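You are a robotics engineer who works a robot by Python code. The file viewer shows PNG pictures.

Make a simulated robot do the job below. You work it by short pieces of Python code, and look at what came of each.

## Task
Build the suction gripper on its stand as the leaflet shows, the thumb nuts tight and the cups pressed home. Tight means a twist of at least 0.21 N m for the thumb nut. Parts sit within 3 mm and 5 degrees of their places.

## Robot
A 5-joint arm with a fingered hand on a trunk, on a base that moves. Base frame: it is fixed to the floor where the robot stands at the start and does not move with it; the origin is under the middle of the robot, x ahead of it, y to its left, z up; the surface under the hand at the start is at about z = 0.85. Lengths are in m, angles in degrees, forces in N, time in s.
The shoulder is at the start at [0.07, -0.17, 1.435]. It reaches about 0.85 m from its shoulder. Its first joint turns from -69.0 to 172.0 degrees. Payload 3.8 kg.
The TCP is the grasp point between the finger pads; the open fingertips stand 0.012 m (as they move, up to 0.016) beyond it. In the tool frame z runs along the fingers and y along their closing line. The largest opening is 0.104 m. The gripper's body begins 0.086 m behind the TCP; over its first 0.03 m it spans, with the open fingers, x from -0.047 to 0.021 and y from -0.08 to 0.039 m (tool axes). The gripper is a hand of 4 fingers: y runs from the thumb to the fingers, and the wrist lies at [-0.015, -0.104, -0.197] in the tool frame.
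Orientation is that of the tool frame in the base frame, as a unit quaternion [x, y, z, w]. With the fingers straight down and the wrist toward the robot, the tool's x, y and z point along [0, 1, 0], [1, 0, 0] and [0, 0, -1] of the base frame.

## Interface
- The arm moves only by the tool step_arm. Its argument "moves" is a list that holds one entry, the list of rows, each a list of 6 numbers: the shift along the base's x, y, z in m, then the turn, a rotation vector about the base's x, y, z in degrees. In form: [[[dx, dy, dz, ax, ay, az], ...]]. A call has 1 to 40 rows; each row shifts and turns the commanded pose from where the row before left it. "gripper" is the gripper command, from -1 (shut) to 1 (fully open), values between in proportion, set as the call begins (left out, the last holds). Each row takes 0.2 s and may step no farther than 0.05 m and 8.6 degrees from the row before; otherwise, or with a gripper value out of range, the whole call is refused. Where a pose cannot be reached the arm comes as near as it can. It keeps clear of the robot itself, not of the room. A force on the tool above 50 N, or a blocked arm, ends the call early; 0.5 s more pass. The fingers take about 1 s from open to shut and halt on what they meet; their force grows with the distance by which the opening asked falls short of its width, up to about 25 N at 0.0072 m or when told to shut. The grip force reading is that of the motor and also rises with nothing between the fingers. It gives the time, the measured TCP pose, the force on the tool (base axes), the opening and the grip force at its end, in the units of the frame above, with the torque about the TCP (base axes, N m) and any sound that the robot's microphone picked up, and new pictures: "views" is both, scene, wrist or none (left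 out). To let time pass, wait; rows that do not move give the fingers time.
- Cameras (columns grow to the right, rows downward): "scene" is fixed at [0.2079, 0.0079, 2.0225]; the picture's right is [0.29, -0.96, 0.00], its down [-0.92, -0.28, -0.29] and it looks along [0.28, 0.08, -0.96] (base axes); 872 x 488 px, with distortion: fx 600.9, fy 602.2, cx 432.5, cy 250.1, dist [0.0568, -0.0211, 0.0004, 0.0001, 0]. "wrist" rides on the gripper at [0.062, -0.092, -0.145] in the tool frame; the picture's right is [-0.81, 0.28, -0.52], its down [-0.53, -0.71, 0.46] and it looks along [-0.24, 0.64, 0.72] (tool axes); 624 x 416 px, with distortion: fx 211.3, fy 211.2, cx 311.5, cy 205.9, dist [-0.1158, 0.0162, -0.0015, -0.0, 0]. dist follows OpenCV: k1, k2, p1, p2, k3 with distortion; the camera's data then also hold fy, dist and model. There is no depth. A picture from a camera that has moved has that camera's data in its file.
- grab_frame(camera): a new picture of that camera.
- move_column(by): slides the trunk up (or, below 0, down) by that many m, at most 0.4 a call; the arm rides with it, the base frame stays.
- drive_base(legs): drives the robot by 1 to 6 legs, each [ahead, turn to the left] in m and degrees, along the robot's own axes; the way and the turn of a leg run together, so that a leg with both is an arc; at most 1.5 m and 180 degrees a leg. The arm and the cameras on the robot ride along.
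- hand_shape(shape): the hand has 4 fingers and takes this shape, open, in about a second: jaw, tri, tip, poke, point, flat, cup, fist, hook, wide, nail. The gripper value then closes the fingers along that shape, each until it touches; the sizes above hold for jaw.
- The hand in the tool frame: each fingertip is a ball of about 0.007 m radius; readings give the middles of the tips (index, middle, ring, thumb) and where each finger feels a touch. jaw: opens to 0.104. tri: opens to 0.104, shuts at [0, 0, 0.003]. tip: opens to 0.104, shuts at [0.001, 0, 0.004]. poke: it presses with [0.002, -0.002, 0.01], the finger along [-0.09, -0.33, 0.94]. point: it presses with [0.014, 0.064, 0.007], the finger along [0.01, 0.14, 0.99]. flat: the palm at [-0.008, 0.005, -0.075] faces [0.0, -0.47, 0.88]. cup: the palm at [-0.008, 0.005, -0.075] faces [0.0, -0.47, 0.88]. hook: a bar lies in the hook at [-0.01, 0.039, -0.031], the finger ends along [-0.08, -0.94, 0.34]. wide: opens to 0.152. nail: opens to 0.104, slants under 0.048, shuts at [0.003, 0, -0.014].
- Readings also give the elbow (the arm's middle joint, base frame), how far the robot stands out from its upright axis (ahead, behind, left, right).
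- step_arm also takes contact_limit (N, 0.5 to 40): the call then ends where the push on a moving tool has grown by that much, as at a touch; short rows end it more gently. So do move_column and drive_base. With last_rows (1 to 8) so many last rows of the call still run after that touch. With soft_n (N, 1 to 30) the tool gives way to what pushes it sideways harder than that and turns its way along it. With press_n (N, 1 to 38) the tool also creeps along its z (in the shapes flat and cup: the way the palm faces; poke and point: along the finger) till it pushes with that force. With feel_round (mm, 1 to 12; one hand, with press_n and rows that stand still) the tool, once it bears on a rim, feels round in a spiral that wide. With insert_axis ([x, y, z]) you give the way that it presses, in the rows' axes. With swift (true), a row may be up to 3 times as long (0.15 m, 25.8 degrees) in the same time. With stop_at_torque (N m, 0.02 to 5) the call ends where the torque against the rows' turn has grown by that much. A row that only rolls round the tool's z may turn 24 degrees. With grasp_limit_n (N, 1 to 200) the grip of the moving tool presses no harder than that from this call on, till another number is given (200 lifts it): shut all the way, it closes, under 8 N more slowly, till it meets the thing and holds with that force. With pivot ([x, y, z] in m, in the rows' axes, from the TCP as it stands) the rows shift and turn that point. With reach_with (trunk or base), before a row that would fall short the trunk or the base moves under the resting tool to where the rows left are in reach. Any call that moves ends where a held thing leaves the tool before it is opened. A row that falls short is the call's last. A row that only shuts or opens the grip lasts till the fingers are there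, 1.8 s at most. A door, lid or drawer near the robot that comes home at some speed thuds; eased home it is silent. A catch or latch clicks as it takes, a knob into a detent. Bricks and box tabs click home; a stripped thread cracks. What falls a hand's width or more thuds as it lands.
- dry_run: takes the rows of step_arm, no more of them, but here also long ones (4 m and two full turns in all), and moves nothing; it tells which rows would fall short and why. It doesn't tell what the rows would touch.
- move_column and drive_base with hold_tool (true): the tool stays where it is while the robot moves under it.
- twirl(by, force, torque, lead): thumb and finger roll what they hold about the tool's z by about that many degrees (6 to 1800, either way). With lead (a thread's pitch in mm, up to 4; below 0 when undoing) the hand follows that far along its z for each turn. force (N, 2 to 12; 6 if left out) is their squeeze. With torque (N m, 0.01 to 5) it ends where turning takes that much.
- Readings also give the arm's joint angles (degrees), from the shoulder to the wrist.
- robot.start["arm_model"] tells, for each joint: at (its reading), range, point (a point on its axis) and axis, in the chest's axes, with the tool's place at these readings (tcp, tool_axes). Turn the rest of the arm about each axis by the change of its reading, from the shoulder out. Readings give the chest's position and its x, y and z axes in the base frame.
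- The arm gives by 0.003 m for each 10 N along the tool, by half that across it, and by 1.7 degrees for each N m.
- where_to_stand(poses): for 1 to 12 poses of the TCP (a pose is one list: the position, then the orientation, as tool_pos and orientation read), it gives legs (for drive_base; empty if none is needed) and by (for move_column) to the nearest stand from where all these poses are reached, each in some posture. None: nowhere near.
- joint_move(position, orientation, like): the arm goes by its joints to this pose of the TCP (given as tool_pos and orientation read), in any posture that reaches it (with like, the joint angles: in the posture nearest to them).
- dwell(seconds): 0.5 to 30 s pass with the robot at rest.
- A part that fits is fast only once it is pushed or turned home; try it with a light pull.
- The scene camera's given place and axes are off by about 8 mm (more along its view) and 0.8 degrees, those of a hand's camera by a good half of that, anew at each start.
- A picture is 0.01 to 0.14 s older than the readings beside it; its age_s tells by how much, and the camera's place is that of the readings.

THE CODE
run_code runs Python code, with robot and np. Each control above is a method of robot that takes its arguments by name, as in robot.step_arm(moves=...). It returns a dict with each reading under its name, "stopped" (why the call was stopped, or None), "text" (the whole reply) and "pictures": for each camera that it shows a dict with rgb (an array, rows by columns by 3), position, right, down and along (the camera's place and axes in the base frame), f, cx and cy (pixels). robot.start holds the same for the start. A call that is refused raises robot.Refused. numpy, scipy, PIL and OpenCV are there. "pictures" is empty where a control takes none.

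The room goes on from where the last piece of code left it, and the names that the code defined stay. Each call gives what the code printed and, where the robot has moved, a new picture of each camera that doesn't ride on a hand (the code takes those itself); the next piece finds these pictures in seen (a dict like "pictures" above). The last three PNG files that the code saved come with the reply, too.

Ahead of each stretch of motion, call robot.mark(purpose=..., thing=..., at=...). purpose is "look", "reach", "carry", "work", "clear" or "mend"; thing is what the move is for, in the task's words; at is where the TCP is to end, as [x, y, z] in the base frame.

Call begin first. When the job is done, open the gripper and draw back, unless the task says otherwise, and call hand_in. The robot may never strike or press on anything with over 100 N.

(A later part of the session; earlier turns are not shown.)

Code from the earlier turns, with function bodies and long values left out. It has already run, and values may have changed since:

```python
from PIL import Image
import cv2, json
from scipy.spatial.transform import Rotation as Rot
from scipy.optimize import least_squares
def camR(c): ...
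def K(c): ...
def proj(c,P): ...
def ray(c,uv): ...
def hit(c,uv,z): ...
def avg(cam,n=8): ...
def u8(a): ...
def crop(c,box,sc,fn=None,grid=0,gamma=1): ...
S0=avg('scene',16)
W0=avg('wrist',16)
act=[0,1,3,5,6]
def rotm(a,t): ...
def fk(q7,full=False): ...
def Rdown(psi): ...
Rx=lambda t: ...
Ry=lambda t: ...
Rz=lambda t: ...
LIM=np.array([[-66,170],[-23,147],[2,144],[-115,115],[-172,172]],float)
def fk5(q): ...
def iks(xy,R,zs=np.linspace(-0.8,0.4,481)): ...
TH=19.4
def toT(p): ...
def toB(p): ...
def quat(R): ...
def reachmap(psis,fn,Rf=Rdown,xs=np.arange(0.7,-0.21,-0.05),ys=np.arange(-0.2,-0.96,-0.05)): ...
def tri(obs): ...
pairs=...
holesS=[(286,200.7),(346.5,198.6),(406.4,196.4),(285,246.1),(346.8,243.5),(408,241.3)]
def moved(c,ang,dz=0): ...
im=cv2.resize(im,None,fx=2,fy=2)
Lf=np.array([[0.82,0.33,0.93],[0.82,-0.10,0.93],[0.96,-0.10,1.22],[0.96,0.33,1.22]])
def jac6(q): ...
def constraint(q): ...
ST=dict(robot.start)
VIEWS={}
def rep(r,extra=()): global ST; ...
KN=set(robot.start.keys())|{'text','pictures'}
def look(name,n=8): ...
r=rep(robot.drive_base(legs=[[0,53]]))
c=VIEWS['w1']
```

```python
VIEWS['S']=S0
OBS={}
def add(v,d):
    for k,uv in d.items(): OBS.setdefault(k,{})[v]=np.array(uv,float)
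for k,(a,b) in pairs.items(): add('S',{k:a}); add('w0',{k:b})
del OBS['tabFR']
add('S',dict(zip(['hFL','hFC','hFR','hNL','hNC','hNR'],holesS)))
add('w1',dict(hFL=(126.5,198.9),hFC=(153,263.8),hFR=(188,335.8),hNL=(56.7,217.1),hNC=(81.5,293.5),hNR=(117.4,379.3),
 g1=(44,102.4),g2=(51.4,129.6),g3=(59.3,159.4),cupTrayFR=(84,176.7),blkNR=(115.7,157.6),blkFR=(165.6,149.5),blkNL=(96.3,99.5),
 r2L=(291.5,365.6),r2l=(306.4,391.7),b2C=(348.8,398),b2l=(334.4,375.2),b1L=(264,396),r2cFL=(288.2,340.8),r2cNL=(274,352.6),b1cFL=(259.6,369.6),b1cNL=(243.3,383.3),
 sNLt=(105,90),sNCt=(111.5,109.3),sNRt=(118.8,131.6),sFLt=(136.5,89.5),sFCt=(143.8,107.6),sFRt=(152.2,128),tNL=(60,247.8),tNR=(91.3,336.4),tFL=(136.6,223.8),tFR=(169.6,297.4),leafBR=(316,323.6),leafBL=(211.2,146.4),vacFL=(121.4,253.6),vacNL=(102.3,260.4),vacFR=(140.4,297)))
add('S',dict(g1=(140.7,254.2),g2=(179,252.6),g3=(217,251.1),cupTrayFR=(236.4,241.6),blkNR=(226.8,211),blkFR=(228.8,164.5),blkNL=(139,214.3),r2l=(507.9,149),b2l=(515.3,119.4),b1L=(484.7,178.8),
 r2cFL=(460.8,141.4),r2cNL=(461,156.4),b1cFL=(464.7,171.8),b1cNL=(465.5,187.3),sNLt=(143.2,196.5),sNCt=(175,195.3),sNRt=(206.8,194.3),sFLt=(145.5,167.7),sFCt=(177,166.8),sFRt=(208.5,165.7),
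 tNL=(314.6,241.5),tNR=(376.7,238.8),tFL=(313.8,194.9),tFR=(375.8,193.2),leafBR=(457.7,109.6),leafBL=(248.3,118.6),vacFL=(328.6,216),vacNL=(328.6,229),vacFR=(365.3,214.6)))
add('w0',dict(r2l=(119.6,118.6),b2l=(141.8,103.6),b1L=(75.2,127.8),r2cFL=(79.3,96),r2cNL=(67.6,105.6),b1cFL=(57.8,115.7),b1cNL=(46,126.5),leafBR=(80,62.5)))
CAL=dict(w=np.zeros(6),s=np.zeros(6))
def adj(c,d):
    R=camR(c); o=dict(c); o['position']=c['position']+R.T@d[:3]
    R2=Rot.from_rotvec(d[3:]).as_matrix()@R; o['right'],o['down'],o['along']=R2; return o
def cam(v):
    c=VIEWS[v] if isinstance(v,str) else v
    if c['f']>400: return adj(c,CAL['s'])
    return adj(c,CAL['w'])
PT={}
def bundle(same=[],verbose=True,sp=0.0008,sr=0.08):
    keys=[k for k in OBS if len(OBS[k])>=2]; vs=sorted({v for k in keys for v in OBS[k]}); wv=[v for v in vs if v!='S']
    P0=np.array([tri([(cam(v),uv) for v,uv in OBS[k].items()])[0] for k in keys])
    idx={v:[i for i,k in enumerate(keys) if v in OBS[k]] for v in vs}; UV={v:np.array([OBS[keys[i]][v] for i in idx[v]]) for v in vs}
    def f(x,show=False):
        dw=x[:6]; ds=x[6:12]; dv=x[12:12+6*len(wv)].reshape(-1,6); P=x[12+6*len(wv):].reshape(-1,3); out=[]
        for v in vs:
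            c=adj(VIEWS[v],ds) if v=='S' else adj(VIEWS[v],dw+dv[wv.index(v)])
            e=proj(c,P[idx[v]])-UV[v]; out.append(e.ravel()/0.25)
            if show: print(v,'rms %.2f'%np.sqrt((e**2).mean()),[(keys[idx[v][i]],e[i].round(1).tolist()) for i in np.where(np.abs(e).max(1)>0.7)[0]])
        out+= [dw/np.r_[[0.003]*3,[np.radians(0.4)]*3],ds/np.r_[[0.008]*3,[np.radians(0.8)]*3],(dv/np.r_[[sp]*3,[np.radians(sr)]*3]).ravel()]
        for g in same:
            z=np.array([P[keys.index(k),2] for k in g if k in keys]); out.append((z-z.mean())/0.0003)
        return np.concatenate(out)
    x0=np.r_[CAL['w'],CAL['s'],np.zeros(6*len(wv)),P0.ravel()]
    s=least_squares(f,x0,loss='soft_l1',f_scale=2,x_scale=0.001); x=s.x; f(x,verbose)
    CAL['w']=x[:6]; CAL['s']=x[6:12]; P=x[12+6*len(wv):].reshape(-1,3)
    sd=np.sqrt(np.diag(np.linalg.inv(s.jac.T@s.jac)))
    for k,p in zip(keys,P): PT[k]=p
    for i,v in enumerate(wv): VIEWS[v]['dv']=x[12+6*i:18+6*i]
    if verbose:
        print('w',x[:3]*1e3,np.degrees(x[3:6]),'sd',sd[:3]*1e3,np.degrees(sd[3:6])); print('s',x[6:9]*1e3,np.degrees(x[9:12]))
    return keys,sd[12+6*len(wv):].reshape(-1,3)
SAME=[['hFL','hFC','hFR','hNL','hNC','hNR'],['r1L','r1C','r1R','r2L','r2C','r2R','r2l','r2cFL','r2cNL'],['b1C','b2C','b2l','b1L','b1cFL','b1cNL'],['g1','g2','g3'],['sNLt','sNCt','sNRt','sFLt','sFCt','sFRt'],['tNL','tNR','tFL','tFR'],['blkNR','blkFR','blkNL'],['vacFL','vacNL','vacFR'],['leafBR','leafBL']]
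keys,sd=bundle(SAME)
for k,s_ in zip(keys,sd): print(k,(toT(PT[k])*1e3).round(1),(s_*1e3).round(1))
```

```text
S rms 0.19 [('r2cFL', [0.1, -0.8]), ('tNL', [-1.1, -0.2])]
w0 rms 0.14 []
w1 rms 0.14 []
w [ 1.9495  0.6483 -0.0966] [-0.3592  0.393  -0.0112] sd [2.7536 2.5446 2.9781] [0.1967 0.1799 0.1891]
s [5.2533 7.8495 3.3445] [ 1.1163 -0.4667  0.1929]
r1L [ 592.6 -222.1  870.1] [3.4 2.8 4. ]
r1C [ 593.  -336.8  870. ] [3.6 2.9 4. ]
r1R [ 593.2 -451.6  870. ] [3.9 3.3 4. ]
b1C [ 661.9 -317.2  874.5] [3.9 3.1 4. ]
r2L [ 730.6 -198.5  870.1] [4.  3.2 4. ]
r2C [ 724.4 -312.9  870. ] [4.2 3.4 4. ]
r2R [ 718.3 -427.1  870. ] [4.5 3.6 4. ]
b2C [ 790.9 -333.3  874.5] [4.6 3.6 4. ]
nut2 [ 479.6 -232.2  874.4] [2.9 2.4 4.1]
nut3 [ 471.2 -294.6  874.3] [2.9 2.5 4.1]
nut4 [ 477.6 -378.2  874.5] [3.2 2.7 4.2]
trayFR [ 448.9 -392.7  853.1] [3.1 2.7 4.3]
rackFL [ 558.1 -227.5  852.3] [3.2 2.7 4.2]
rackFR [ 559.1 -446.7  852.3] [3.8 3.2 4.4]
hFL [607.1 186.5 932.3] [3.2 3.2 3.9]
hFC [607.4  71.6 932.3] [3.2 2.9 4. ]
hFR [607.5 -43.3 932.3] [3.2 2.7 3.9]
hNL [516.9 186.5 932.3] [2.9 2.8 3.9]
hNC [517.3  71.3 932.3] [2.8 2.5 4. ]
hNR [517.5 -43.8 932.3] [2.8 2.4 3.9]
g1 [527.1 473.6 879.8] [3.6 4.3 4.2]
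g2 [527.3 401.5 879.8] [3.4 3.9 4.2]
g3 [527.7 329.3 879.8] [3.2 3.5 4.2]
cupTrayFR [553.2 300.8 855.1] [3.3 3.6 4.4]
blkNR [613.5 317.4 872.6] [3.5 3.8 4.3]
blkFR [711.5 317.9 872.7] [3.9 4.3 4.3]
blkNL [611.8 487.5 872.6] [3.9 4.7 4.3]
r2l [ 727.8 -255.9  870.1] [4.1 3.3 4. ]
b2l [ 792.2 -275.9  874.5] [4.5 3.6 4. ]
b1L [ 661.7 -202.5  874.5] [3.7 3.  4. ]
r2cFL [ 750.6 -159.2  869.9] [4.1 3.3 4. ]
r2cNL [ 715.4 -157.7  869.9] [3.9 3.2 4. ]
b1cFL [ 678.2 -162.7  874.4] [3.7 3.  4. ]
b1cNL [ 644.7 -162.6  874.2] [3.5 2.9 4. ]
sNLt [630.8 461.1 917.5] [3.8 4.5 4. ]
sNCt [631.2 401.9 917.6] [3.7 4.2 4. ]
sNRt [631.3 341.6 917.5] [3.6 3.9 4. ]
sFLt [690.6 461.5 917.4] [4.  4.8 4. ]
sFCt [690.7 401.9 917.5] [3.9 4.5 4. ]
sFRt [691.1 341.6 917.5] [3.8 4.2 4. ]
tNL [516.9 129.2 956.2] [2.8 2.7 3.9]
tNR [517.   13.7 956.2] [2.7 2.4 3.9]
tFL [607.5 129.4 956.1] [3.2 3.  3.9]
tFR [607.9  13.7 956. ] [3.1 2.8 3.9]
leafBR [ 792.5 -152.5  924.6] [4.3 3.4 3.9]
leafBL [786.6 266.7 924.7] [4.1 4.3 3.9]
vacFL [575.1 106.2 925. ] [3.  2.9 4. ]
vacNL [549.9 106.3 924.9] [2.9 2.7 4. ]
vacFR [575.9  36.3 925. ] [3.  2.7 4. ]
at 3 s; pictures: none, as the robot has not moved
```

```python
TH=19.5
def ikq(p,R,q0,free='roll',axis=None,w=None):
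    """chest-frame IK; the given rotation axis is left free"""
    axis={'yaw':np.array([0,0,1.]),'roll':R[:,0]}[free] if axis is None else axis
    def f(x):
        pp,RR,_,_=fk5(x[:5]); Rt=rotm(axis,np.radians(x[5]))@R
        return np.r_[(pp-p)*1000,Rot.from_matrix(RR@Rt.T).as_rotvec(degrees=True)*5]
    s=least_squares(f,np.r_[q0,0.],method='lm')
    return s.x[:5],s.x[5],np.linalg.norm(s.fun)
def margin(q): return np.min(np.r_[q-LIM[:,0],LIM[:,1]-q])
TG=dict(r1=(0.593,-0.337,0.868,0),b1=(0.662,-0.317,0.87,0),r2=(0.7244,-0.313,0.868,-3),b2=(0.791,-0.333,0.87,-1.3),N=(0.517,0.071,0.935,0),F=(0.607,0.071,0.935,0))
def headings(Xr,Yr,t,Z):
    hs=np.arange(0,125,1.); e=[]
    for h in hs:
        p=Rz(-h)@np.array([t[0]-Xr,t[1]-Yr,0]); s=[a for a in iks(p[:2],Rdown(t[3]-h),np.linspace(-0.75,-0.25,51)) if a[1][1]<60]
        e.append((s[0][0]-(t[2]-Z),s[0][1]) if s else (np.nan,None))
    out=[]
    for i in range(len(hs)-1):
        if e[i][0]*e[i+1][0]<0: out.append((hs[i],round((e[i+1][0]-e[i][0])*1e3,1),e[i][1].round(0).tolist()))
    return out
for Xr,Yr in((0.05,-0.40),(0.05,-0.33),(0.02,-0.30)):
    print(Xr,Yr)
    for k,t in TG.items(): print('  ',k,headings(Xr,Yr,t,1.435))
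```

```text
0.05 -0.4
   r1 []
   b1 [(np.float64(57.0), np.float64(-6.3), [-8.0, 34.0, 85.0, -60.0, 67.0])]
   r2 [(np.float64(54.0), np.float64(-8.7), [7.0, 31.0, 68.0, -55.0, 59.0])]
   b2 [(np.float64(46.0), np.float64(-10.3), [27.0, 26.0, 43.0, -43.0, 41.0])]
   N [(np.float64(97.0), np.float64(-16.5), [6.0, 37.0, 82.0, -91.0, 92.0])]
   F [(np.float64(92.0), np.float64(-16.1), [16.0, 38.0, 66.0, -80.0, 82.0])]
0.05 -0.33
   r1 []
   b1 [(np.float64(45.0), np.float64(-6.2), [-3.0, 29.0, 85.0, -56.0, 53.0])]
   r2 [(np.float64(43.0), np.float64(-9.2), [10.0, 27.0, 68.0, -52.0, 47.0])]
   b2 [(np.float64(35.0), np.float64(-10.7), [33.0, 21.0, 37.0, -38.0, 30.0])]
   N [(np.float64(93.0), np.float64(-13.9), [-3.0, 37.0, 93.0, -92.0, 94.0])]
   F [(np.float64(86.0), np.float64(-15.0), [8.0, 37.0, 79.0, -83.0, 82.0])]
0.02 -0.3
   r1 [(np.float64(41.0), np.float64(-3.6), [-11.0, 29.0, 92.0, -55.0, 53.0]), (np.float64(62.0), np.float64(5.3), [-39.0, 50.0, 94.0, -48.0, 97.0])]
   b1 [(np.float64(35.0), np.float64(-9.4), [8.0, 22.0, 74.0, -53.0, 38.0])]
   r2 [(np.float64(36.0), np.float64(-11.1), [21.0, 23.0, 55.0, -46.0, 37.0]), (np.float64(102.0), np.float64(-4.0), [-62.0, 49.0, 49.0, -9.0, 144.0])]
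   b2 []
   N [(np.float64(88.0), np.float64(-13.6), [-3.0, 37.0, 94.0, -90.0, 90.0])]
   F [(np.float64(82.0), np.float64(-14.4), [9.0, 37.0, 77.0, -79.0, 78.0])]
at 3 s; pictures: none, as the robot has not moved
```

```python
for k,t in TG.items(): print('  ',k,headings(0.05,-0.38,t,1.40))
qa=np.array(ST['joint angles'])[act]
for h in(45,50):
  p=Rz(-h)@np.array([0.593-0.05,-0.337+0.38,0]); print(h,p,[(round(z,3),q.round(0),constraint(q).round(2)) for z,q in iks(p[:2],Rdown(-h))])
qb=[a for a in iks([0.41,-0.35],Rdown(-48)) if a[1][1]<60][0]; print(qb)
for t in np.linspace(0,1,11):
    p,R,E,Wp=fk5(qa+(qb[1]-qa)*t); print(round(t,1),p.round(3),R[:,2].round(2),E.round(2))
```

```text
r1 [(np.float64(60.0), np.float64(-2.9), [-28.0, 43.0, 106.0, -66.0, 85.0])]
   b1 [(np.float64(49.0), np.float64(-8.3), [-3.0, 30.0, 91.0, -66.0, 57.0])]
   r2 [(np.float64(47.0), np.float64(-11.1), [10.0, 28.0, 76.0, -62.0, 51.0])]
   b2 [(np.float64(40.0), np.float64(-13.7), [28.0, 23.0, 52.0, -51.0, 36.0])]
   N [(np.float64(94.0), np.float64(-18.2), [5.0, 37.0, 90.0, -97.0, 90.0])]
   F [(np.float64(88.0), np.float64(-19.7), [16.0, 38.0, 76.0, -88.0, 79.0])]
45 [ 0.4144 -0.3536  0.    ] [(np.float64(-0.447), array([ -9.,  31., 117., -84.,  56.]), array([-0.16, -0.88,  0.45,  7.86,  1.44,  3.07]))]
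50 [ 0.382  -0.3883  0.    ] [(np.float64(-0.486), array([-16.,  35., 112., -76.,  66.]), array([-0.07, -0.84,  0.54,  8.53,  2.34,  2.58]))]
(np.float64(-0.4213188452633193), array([ -7.894 ,  31.294 , 121.2172, -90.6488,  58.7505]))
0.0 [ 0.581 -0.409 -0.281] [ 0. -0. -1.] [ 0.29 -0.4   0.13]
0.1 [ 0.57  -0.459 -0.274] [ 0.14 -0.04 -0.99] [ 0.24 -0.44  0.11]
0.2 [ 0.551 -0.5   -0.274] [ 0.25 -0.1  -0.96] [ 0.19 -0.47  0.09]
0.3 [ 0.527 -0.53  -0.283] [ 0.31 -0.16 -0.94] [ 0.15 -0.5   0.05]
0.4 [ 0.501 -0.547 -0.299] [ 0.33 -0.22 -0.92] [ 0.11 -0.51  0.01]
0.5 [ 0.475 -0.55  -0.321] [ 0.32 -0.26 -0.91] [ 0.08 -0.51 -0.04]
0.6 [ 0.452 -0.538 -0.347] [ 0.27 -0.28 -0.92] [ 0.05 -0.49 -0.1 ]
0.7 [ 0.434 -0.51  -0.374] [ 0.21 -0.26 -0.94] [ 0.04 -0.47 -0.15]
0.8 [ 0.421 -0.469 -0.398] [ 0.14 -0.2  -0.97] [ 0.04 -0.44 -0.21]
0.9 [ 0.414 -0.414 -0.414] [ 0.07 -0.11 -0.99] [ 0.04 -0.4  -0.25]
1.0 [ 0.41  -0.35  -0.421] [ 0.  0. -1.] [ 0.06 -0.35 -0.29]
at 3 s; pictures: none, as the robot has not moved
```

```python
def baseT(r=None):
    r=r or ST; b=r['robot x, y, heading']; ax=r['chest axes']; h=np.degrees(np.arctan2(ax[0][1],ax[0][0]))
    p=toT([b[0],b[1],0]); return p[0],p[1],h-TH
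Xr,Yr,h=baseT(); print(Xr,Yr,h)
d=np.array([0.05-Xr,-0.38-Yr]); hd=np.degrees(np.arctan2(-d[1],-d[0]))
r=rep(robot.drive_base(legs=[[0,hd-h],[-float(np.linalg.norm(d)),0],[0,55-hd]])); print(baseT())
c=look('w2',16); crop(c,(0,0,624,416),2,'a.png',50)
```

```text
-0.0004811897968258125 0.00133733181351179 33.13159179976195
t10.4 T [ 0.7183 -0.1337  1.1537] yaw 55.68 tilt [0. 0.] F [-0.2  0.3 -0.9] M [0.   0.   0.02] w 0.1038 gf 0.1 stop None
   q [-53.  137.1  89.    1.1 137.1] base [0.1807, -0.3406, 75.4] chest [0.177, -0.3425, 1.4348] {}
(np.float64(0.05664070118533426), np.float64(-0.3813825913295384), np.float64(55.62025149795562))
at 10 s; pictures: scene, a.png
```

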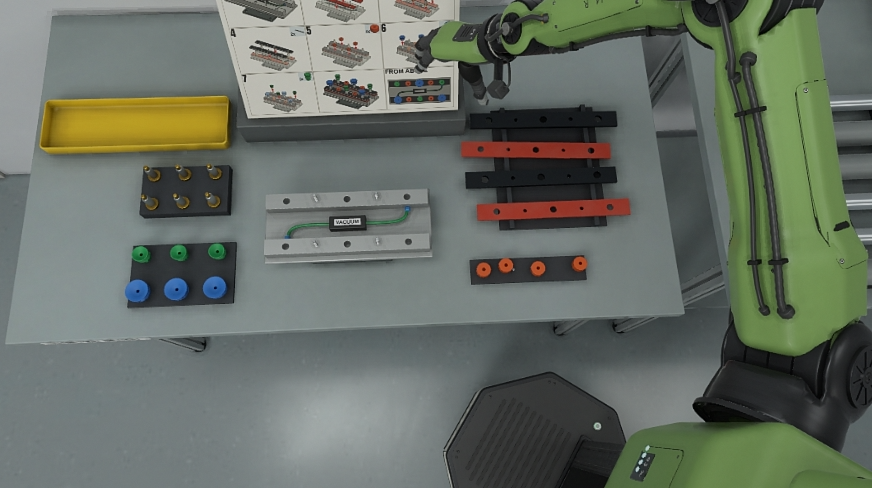

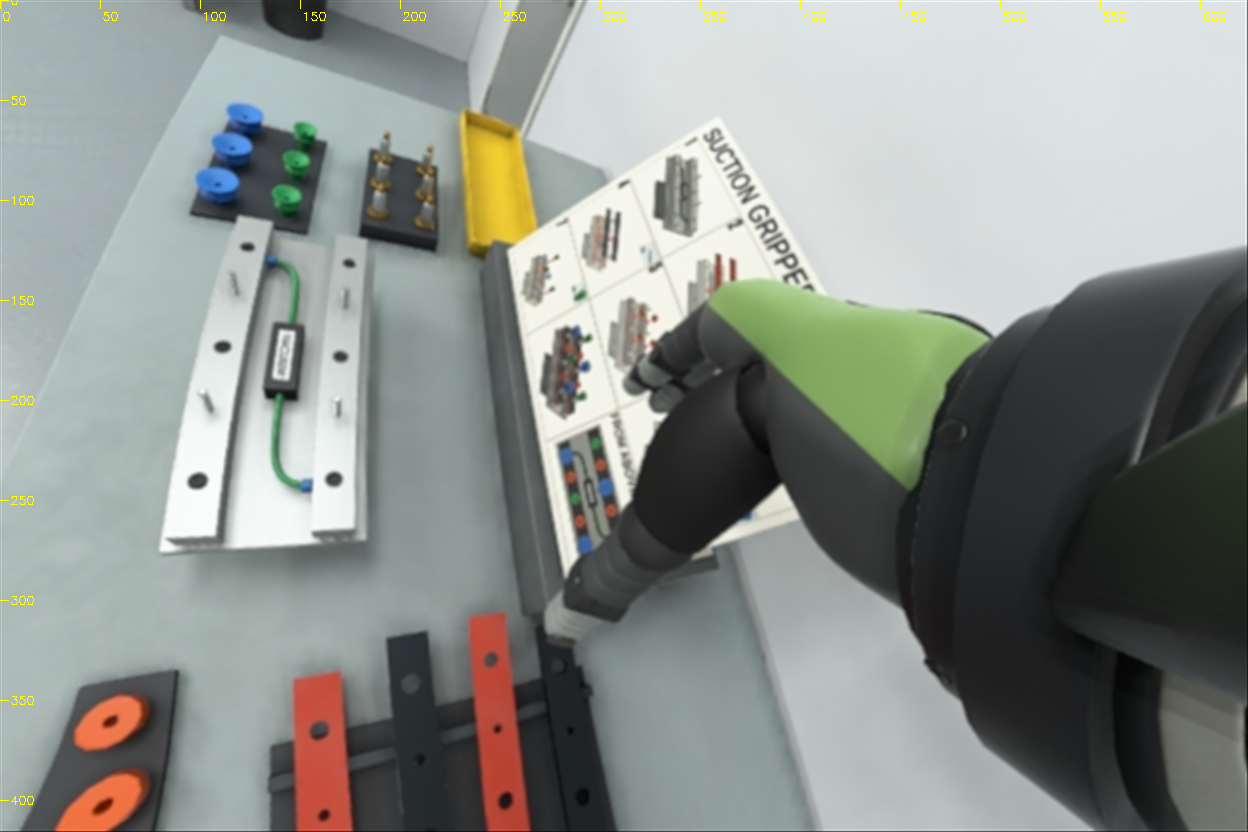

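```python
from scipy import ndimage as ndi
def samp(c,P):
    uv=proj(c,P); a=c['rgb']
    return np.stack([ndi.map_coordinates(a[...,k].astype(float),[uv[...,1],uv[...,0]],order=3,mode='nearest') for k in range(3)],-1)
def patch(c,P,half,res,ex=None,ey=None):
    ex=toB([1,0,0]) if ex is None else ex; ey=toB([0,1,0]) if ey is None else ey
    hx,hy=(half,half) if np.isscalar(half) else half
    a=np.arange(hx,-hx-1e-9,-res); b=np.arange(hy,-hy-1e-9,-res); A,B=np.meshgrid(a,b,indexing='ij')
    G=P+A[...,None]*ex+B[...,None]*ey
    return samp(c,G),A,B,G
def circ(c,P,rad,it=4,srch=0.6,ex=None,ey=None,angs=None):
    """edge fit of a circle lying in a level plane; returns centre, radius, rms"""
    ex=toB([1,0,0]) if ex is None else ex; ey=toB([0,1,0]) if ey is None else ey
    th=np.linspace(0,2*np.pi,48,endpoint=False) if angs is None else np.radians(angs)
    D=np.cos(th)[:,None]*ex+np.sin(th)[:,None]*ey; P=np.array(P,float)
    for i in range(it):
        s=srch if i<2 else min(srch,0.45)
        rs=np.linspace(rad*(1-s),rad*(1+s),41); v=samp(c,P+D[:,None]*rs[None,:,None])
        g=np.linalg.norm(np.gradient(v,axis=1),axis=2); k=np.clip(g.argmax(1),1,39); j=np.arange(len(th))
        den=g[j,k-1]-2*g[j,k]+g[j,k+1]; re=rs[k]+np.clip(0.5*(g[j,k-1]-g[j,k+1])/np.where(np.abs(den)<1e-9,-1,den),-1,1)*(rs[1]-rs[0])
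        X=re*np.cos(th); Y=re*np.sin(th)
        s_=least_squares(lambda x:(np.hypot(X-x[0],Y-x[1])-x[2])*1e3,[0,0,rad],loss='cauchy',f_scale=0.2,x_scale=1e-3)
        P=P+s_.x[0]*ex+s_.x[1]*ey; r=s_.x[2]
        if i>=1: rad=0.5*(rad+r)
    return P,r,np.sqrt(np.median(s_.fun**2))
def autoadd(v,names,rad,maxd=0.004):
    c=cam(v)
    for k in names:
        uv=proj(c,PT[k])
        if not(6<uv[0]<c['rgb'].shape[1]-6 and 6<uv[1]<c['rgb'].shape[0]-6): continue
        P,r,e=circ(c,PT[k],rad); d=toT(P-PT[k])*1e3
        ok=np.linalg.norm(d)<maxd*1e3 and e<0.35
        print(v,k,d[:2].round(2),'dia %.2f'%(2e3*r),'e %.2f'%e,ok)
        if ok: OBS[k][v]=proj(c,P)
HOLES=['hFL','hFC','hFR','hNL','hNC','hNR']
for v in('S','w1','w2'): autoadd(v,HOLES,0.006)
autoadd('w2',['r1L','r2L','r2C'],0.006); autoadd('w2',['b1L','b2C'],0.0075); autoadd('w2',['r2l','b2l'],0.0035)
for v in('S','w0'): autoadd(v,['r1L','r1C','r1R','r2L','r2C','r2R'],0.006)
crop(VIEWS['w2'],(70,20,230,290),5,'a.png',10)
crop(VIEWS['w2'],(0,290,320,416),5,'b.png',10)
```

```text
S hFL [-0.   -0.02] dia 12.71 e 0.15 True
S hFC [-0.23  0.01] dia 12.50 e 0.07 True
S hFR [-0.16  0.02] dia 12.43 e 0.09 True
S hNL [ 0.13 -0.18] dia 12.96 e 0.17 True
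S hNC [-0.08 -0.11] dia 12.87 e 0.08 True
S hNR [-0.09  0.41] dia 12.59 e 0.11 True
w1 hFL [-0.53 -0.14] dia 11.89 e 0.06 True
w1 hFC [-0.24 -0.16] dia 12.31 e 0.06 True
w1 hFR [ 0.02 -0.34] dia 12.70 e 0.07 True
w1 hNL [-0.48 -0.14] dia 12.07 e 0.08 True
w1 hNC [-0.42 -0.2 ] dia 12.52 e 0.04 True
w1 hNR [-0.18 -0.4 ] dia 12.69 e 0.08 True
w2 hFL [-4.34 -1.97] dia 10.75 e 0.09 False
w2 hFC [-4.09 -1.69] dia 11.38 e 0.06 False
w2 hFR [-3.8  -1.92] dia 11.82 e 0.05 False
w2 hNL [-4.03 -2.06] dia 10.99 e 0.08 False
w2 hNC [-4.02 -1.91] dia 11.48 e 0.06 False
w2 hNR [-3.87 -1.69] dia 12.15 e 0.07 False
w2 r1L [-3.38 -3.56] dia 12.88 e 0.08 False
w2 r2L [-2.99 -2.69] dia 12.10 e 0.15 False
w2 r2C [-2.48 -3.27] dia 12.35 e 0.13 False
w2 b1L [-3.85 -2.95] dia 14.68 e 0.15 False
w2 b2C [-2.5  -3.25] dia 14.13 e 0.13 False
w2 r2l [-3.11 -2.93] dia 5.90 e 0.11 False
w2 b2l [-2.95 -3.35] dia 5.19 e 0.08 False
S r1L [ 0.02 -0.12] dia 13.07 e 0.16 True
S r1C [-0.12  0.08] dia 12.72 e 0.18 True
S r1R [-0.09  0.  ] dia 13.42 e 0.15 True
S r2L [ 0.28 -0.08] dia 12.79 e 0.13 True
S r2C [ 0.35 -0.05] dia 12.82 e 0.09 True
S r2R [0.04 0.1 ] dia 12.93 e 0.13 True
w0 r1L [ 0.26 -0.67] dia 12.57 e 0.09 True
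w0 r1C [-0.   -0.94] dia 11.31 e 0.12 True
w0 r1R [-0.03 -0.5 ] dia 11.64 e 0.11 True
w0 r2L [ 0.56 -0.72] dia 11.82 e 0.14 True
w0 r2C [-0.06 -0.56] dia 10.70 e 0.10 True
w0 r2R [-0.06 -0.72] dia 11.76 e 0.11 True
at 10 s; pictures: a.png, b.png
```

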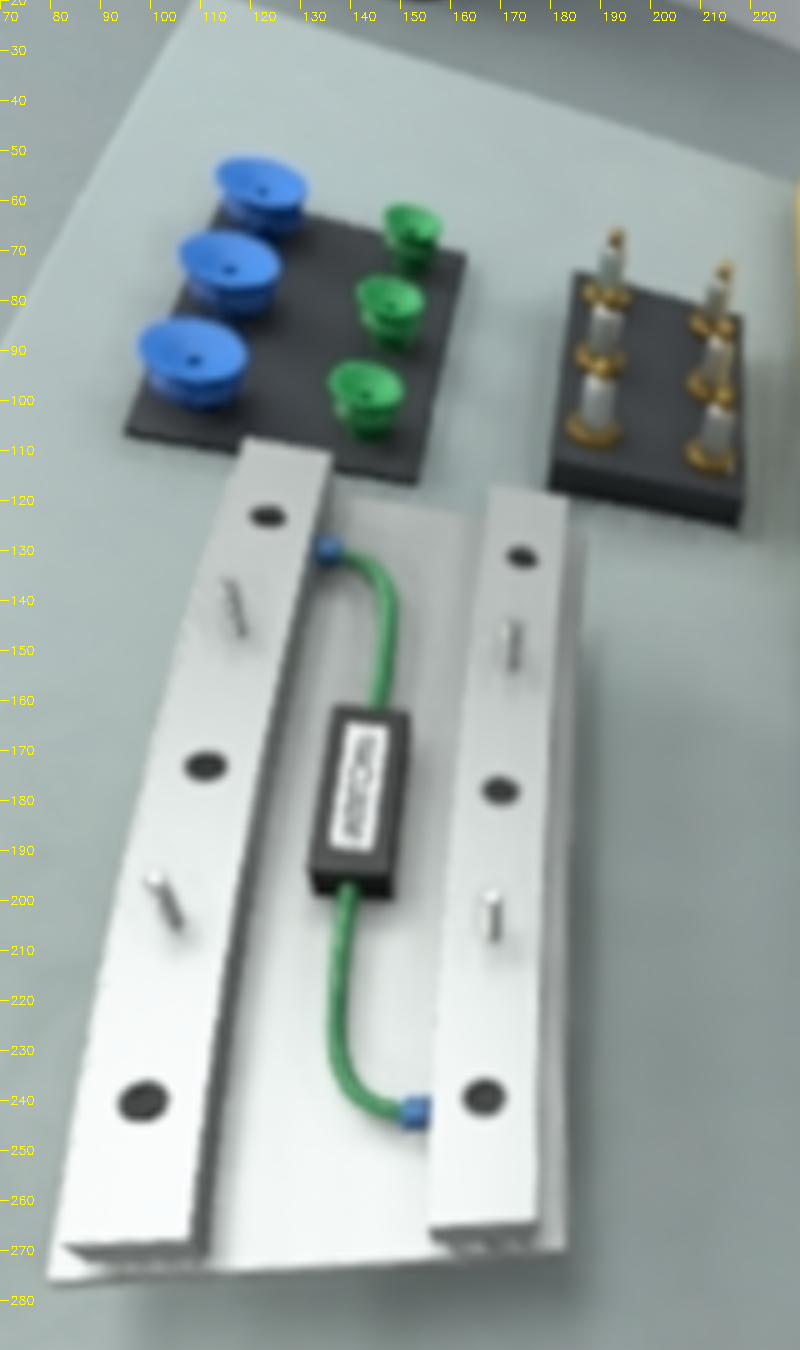

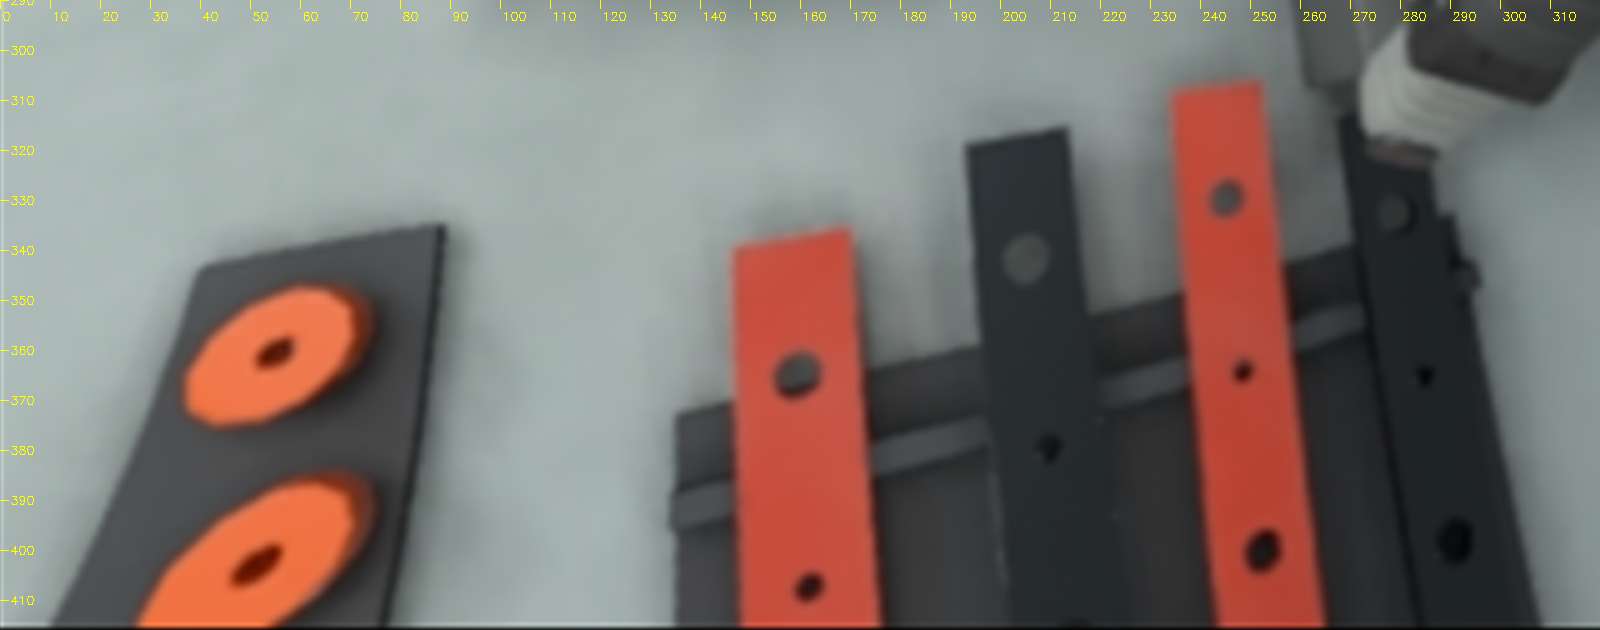

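```python
import io,contextlib
with contextlib.redirect_stdout(io.StringIO()):
    autoadd('w2',HOLES+['r1L','r2L','r2C'],0.006,0.007); autoadd('w2',['b1L','b2C'],0.0075,0.007); autoadd('w2',['r2l','b2l'],0.0035,0.007)
add('w2',dict(g1=(152.2,66.8),g2=(147.9,81.3),g3=(143.1,99),u1=(122.6,58.1),u2=(115.9,73.8),u3=(108.8,91.9),nut1=(55,360.4),nut2=(51.3,403),cupTrayFR=(153.6,116.3),tNR=(100.9,195.5),tFR=(168.5,199.3),blkNL=(184.8,73.9),sNLt=(193.3,67),sFLt=(215,73.6)))
add('S',dict(u1=(137.3,290.8),u2=(176.3,289),u3=(214.9,287.4),nut1=(483.4,268.9)))
SAME+= [['u1','u2','u3'],['nut1','nut2','nut3','nut4']]
keys,sd=bundle(SAME,sp=0.0015)
for v in('w0','w1','w2'):
    c=VIEWS[v]; R=Rot.from_quat(c['st']['orientation']).as_matrix()
    print(v,'dv',toT(camR(c).T@c['dv'][:3])*1e3,np.degrees(c['dv'][3:]),'cam in tool',R.T@(c['position']-c['st']['tool_pos']),Rot.from_matrix(camR(c)@R).as_rotvec(degrees=True))
    q=np.array(c['st']['joint angles'])[act]; C=np.array(c['st']['chest axes']).T
    print('   chest from tool',np.array(c['st']['tool_pos'])-C@fk5(q)[0],c['st']['chest position'],c['st']['robot x, y, heading'])
for k in ['hFL','hFC','hFR','hNL','hNC','hNR','r1L','r1C','r1R','b1C','r2C','b2C','nut1','nut2','tNR','tFR','u1','g1','sNLt','rackFL']: print(k,(toT(PT[k])*1e3).round(1))
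```

```text
S rms 0.19 [('r2cFL', [0.0, -0.8]), ('tNL', [-0.9, -0.4])]
w0 rms 0.16 []
w1 rms 0.16 []
w2 rms 0.16 [('g1', [0.2, -0.7])]
w [ 2.8488  2.1349 -0.3596] [-0.3195  0.1684 -0.1576] sd [2.3953 2.3127 2.6404] [0.1733 0.1643 0.1949]
s [2.6019 4.4768 3.8185] [ 1.2546 -0.7134  0.01  ]
w0 dv [-0.5085  0.1153  0.7329] [-0.0171  0.0859  0.0524] cam in tool [ 0.061  -0.0922 -0.1423] [  33.3406  -48.2266 -142.4538]
   chest from tool [-0.0003 -0.0008  1.4355] [-0.0007, -0.0014, 1.435] [-0.0012, -0.0008, -0.1]
w1 dv [-0.4863 -0.2247  0.3092] [ 0.0853 -0.0052  0.0289] cam in tool [ 0.0625 -0.0919 -0.1445] [  33.4157  -48.2078 -142.647 ]
   chest from tool [-0.0001 -0.0016  1.4334] [-0.0004, -0.0019, 1.435] [-0.0009, 0.0011, 52.7]
w2 dv [ 1.1654  0.2609 -0.9437] [-0.078  -0.0697 -0.0994] cam in tool [ 0.0633 -0.0925 -0.1431] [  33.3829  -48.1883 -142.5646]
   chest from tool [ 0.1776 -0.3428  1.4359] [0.177, -0.3425, 1.4348] [0.1807, -0.3406, 75.4]
hFL [608.  182.1 933.7]
hFC [607.7  67.5 933.7]
hFR [607.4 -47.1 933.7]
hNL [518.3 182.5 933.7]
hNC [518.   67.7 933.7]
hNR [517.7 -46.9 933.7]
r1L [ 591.7 -226.1  870.8]
r1C [ 591.5 -340.7  870.7]
r1R [ 591.1 -455.3  870.8]
b1C [ 660.6 -321.2  875.3]
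r2C [ 723.2 -317.3  870.8]
b2C [ 789.3 -338.1  875.4]
nut1 [ 472.2 -191.   875. ]
nut2 [ 478.9 -235.4  875. ]
tNR [517.6  10.6 958.9]
tFR [607.9  10.  958.8]
u1 [458.2 469.  881.4]
g1 [529.8 468.7 880.5]
sNLt [633.1 455.4 919. ]
rackFL [ 557.4 -231.1  852.9]
at 10 s; pictures: none, as the robot has not moved
```

```python
def state(r=None):
    """tool pose and chest pose in the base frame, from all readings"""
    r=r or ST; q=np.array(r['joint angles'],float)[act]
    ax=np.array(r['chest axes']); h=np.degrees(np.arctan2(ax[0][1]-ax[1][0],ax[0][0]+ax[1][1])); C=Rz(h)
    pf,Rf,_,_=fk5(q); tp=np.array(r['tool_pos']); ch=np.array(r['chest position'])
    cp=0.5*(ch+tp-C@pf)
    return dict(q=q,C=C,cp=cp,p=cp+C@pf,R=C@Rf,h=h-TH)
def RT(yaw): return Rdown(TH+yaw)
def q7(q): o=np.zeros(7); o[act]=q; return o.tolist()
def zsol(pT,yaw,s=None):
    s=s or state(); p=s['C'].T@(toB([pT[0],pT[1],0])-s['cp'])
    return [(z+s['cp'][2],q) for z,q in iks(p[:2],s['C'].T@RT(yaw)) if q[1]<70 and z<-0.2]
s=state(); print(s['h'],toT(s['cp']))
z,q=zsol([0.5915,-0.3405],0.0)[0]; print(z,q,constraint(q))
for t in np.linspace(0,1,11):
    p,R,E,Wp=fk5(s['q']+(q-s['q'])*t); print(round(t,1),toT(s['cp']+s['C']@p).round(3),toT(s['C']@R[:,2]).round(2))
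```

```text
55.62025149795562 [ 0.0527 -0.3822  1.4353]
0.9237654336583146 [-23.5599  39.7964 109.6468 -70.5432  77.1319] [ 0.0515 -0.783   0.6198  8.9562  3.3665  1.7076]
0.0 [ 0.718 -0.133  1.153] [-0. -0. -1.]
0.1 [ 0.749 -0.173  1.152] [ 0.07  0.08 -0.99]
0.2 [ 0.771 -0.214  1.143] [ 0.15  0.13 -0.98]
0.3 [ 0.783 -0.254  1.128] [ 0.21  0.15 -0.97]
0.4 [ 0.784 -0.292  1.107] [ 0.26  0.15 -0.95]
0.5 [ 0.775 -0.324  1.079] [ 0.29  0.13 -0.95]
0.6 [ 0.756 -0.348  1.048] [ 0.29  0.09 -0.95]
0.7 [ 0.727 -0.363  1.014] [ 0.26  0.06 -0.96]
0.8 [ 0.689 -0.367  0.98 ] [ 0.2   0.03 -0.98]
0.9 [ 0.643 -0.359  0.949] [ 0.11  0.01 -0.99]
1.0 [ 0.591 -0.341  0.924] [ 0.  0. -1.]
at 10 s; pictures: none, as the robot has not moved
```

```python
P,e=tri([(cam('w1'),(320.6,42.7)),(cam('w2'),(358.5,58.5))]); print('leaflet top left',toT(P),e)
assert toT(P)[0]>0.9
robot.mark(purpose='reach',thing='first red bar',at=toB([0.5915,-0.3405,0.869]).tolist())
r=rep(robot.joint_move(position=toB([0.5915,-0.3405,z]).tolist(),orientation=quat(RT(0)),like=q7(q)))
c=look('w3',12); crop(c,(0,0,624,416),2,'a.png',50)
```

```text
leaflet top left [0.9339 0.2596 1.1852] [0.0009, 0.0009]
t14.4 T [ 0.5927 -0.3404  0.9241] yaw 0.04 tilt [ 0.07 -0.09] F [-0.  -0.1 -0.4] M [-0.   -0.03 -0.01] w 0.1036 gf 0.1 stop None
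   q [-23.6  39.9 109.7 -70.4  77.3] base [0.1807, -0.3406, 75.4] chest [0.1776, -0.3427, 1.4347] {}
at 14 s; pictures: scene, a.png
```

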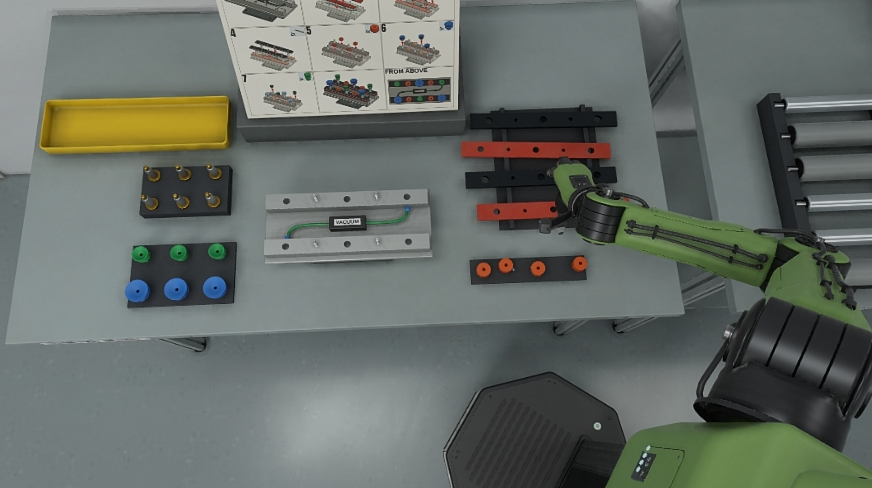

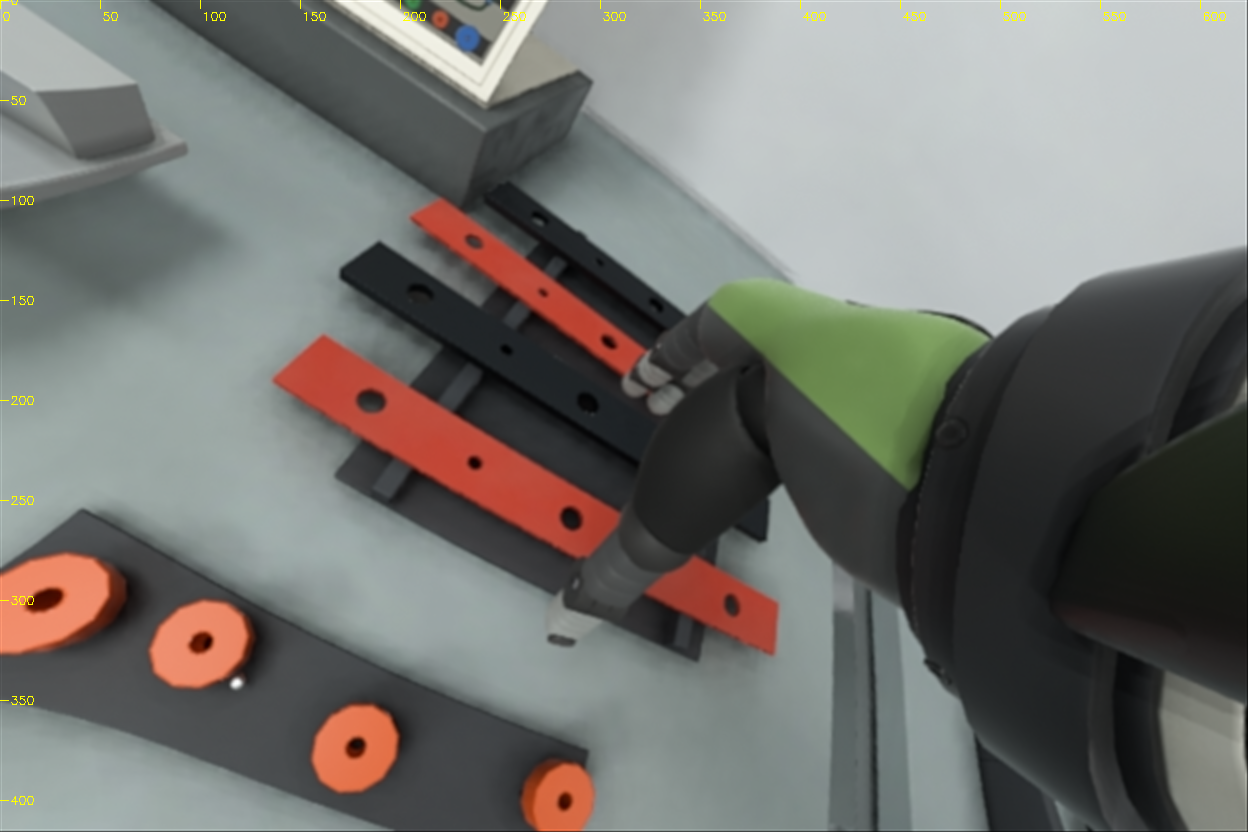

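```python
MP=np.array([0.0622,-0.0922,-0.1440]); MR=Rot.from_rotvec([33.38,-48.21,-142.56],degrees=True).as_matrix()  # cam<-tool
def meanR(Rs,w=None): return Rot.from_matrix(np.array(Rs)).mean(weights=w).as_matrix()
def fuse(c):
    if 'raw' not in c: c['raw']={k:c[k] for k in('position','right','down','along')}
    st=c['st']; s=state(st); raw=c['raw']
    R=meanR([s['R'],Rot.from_quat(st['orientation']).as_matrix(),camR(raw).T@MR])
    p=0.35*s['p']+0.45*np.array(st['tool_pos'])+0.2*(raw['position']-R@MP)
    c['tp']=p; c['tR']=R; c['position']=p+R@MP; c['right'],c['down'],c['along']=MR@R.T
    return c
def look(name,n=8):
    c=avg('wrist',n); c['st']={k:v for k,v in ST.items() if k not in('pictures',)}; VIEWS[name]=fuse(c); return c
for v in('w0','w1','w2','w3'): fuse(VIEWS[v])
autoadd('w3',['r1L','r1C','r1R','r2L','r2C'],0.0064,0.007); autoadd('w3',['b1L','b1C','b2C'],0.0075,0.007); autoadd('w3',['r2l'],0.0035,0.007); autoadd('w3',['nut2','nut3','nut4'],0.0033,0.007)
crop(VIEWS['w3'],(120,80,400,340),5,'a.png',10)
crop(VIEWS['w3'],(0,245,310,416),5,'b.png',10)
```

```text
w3 r1L [ 2.76 -1.22] dia 12.95 e 0.09 True
w3 r1C [ 2.66 -0.64] dia 12.43 e 0.10 True
w3 r1R [2.78 0.11] dia 12.73 e 0.09 True
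w3 r2L [ 2.36 -1.22] dia 12.54 e 0.20 True
w3 r2C [ 1.79 -0.51] dia 11.62 e 0.28 True
w3 b1L [ 2.88 -1.32] dia 14.53 e 0.15 True
w3 b1C [ 2.56 -0.71] dia 14.01 e 0.08 True
w3 b2C [ 0.8  -0.18] dia 13.35 e 0.20 True
w3 r2l [ 1.94 -1.05] dia 6.27 e 0.13 True
w3 nut2 [ 3.26 -1.11] dia 6.56 e 0.05 True
w3 nut3 [ 3.13 -1.08] dia 6.41 e 0.03 True
w3 nut4 [ 3.15 -0.73] dia 6.06 e 0.03 True
at 14 s; pictures: a.png, b.png
```

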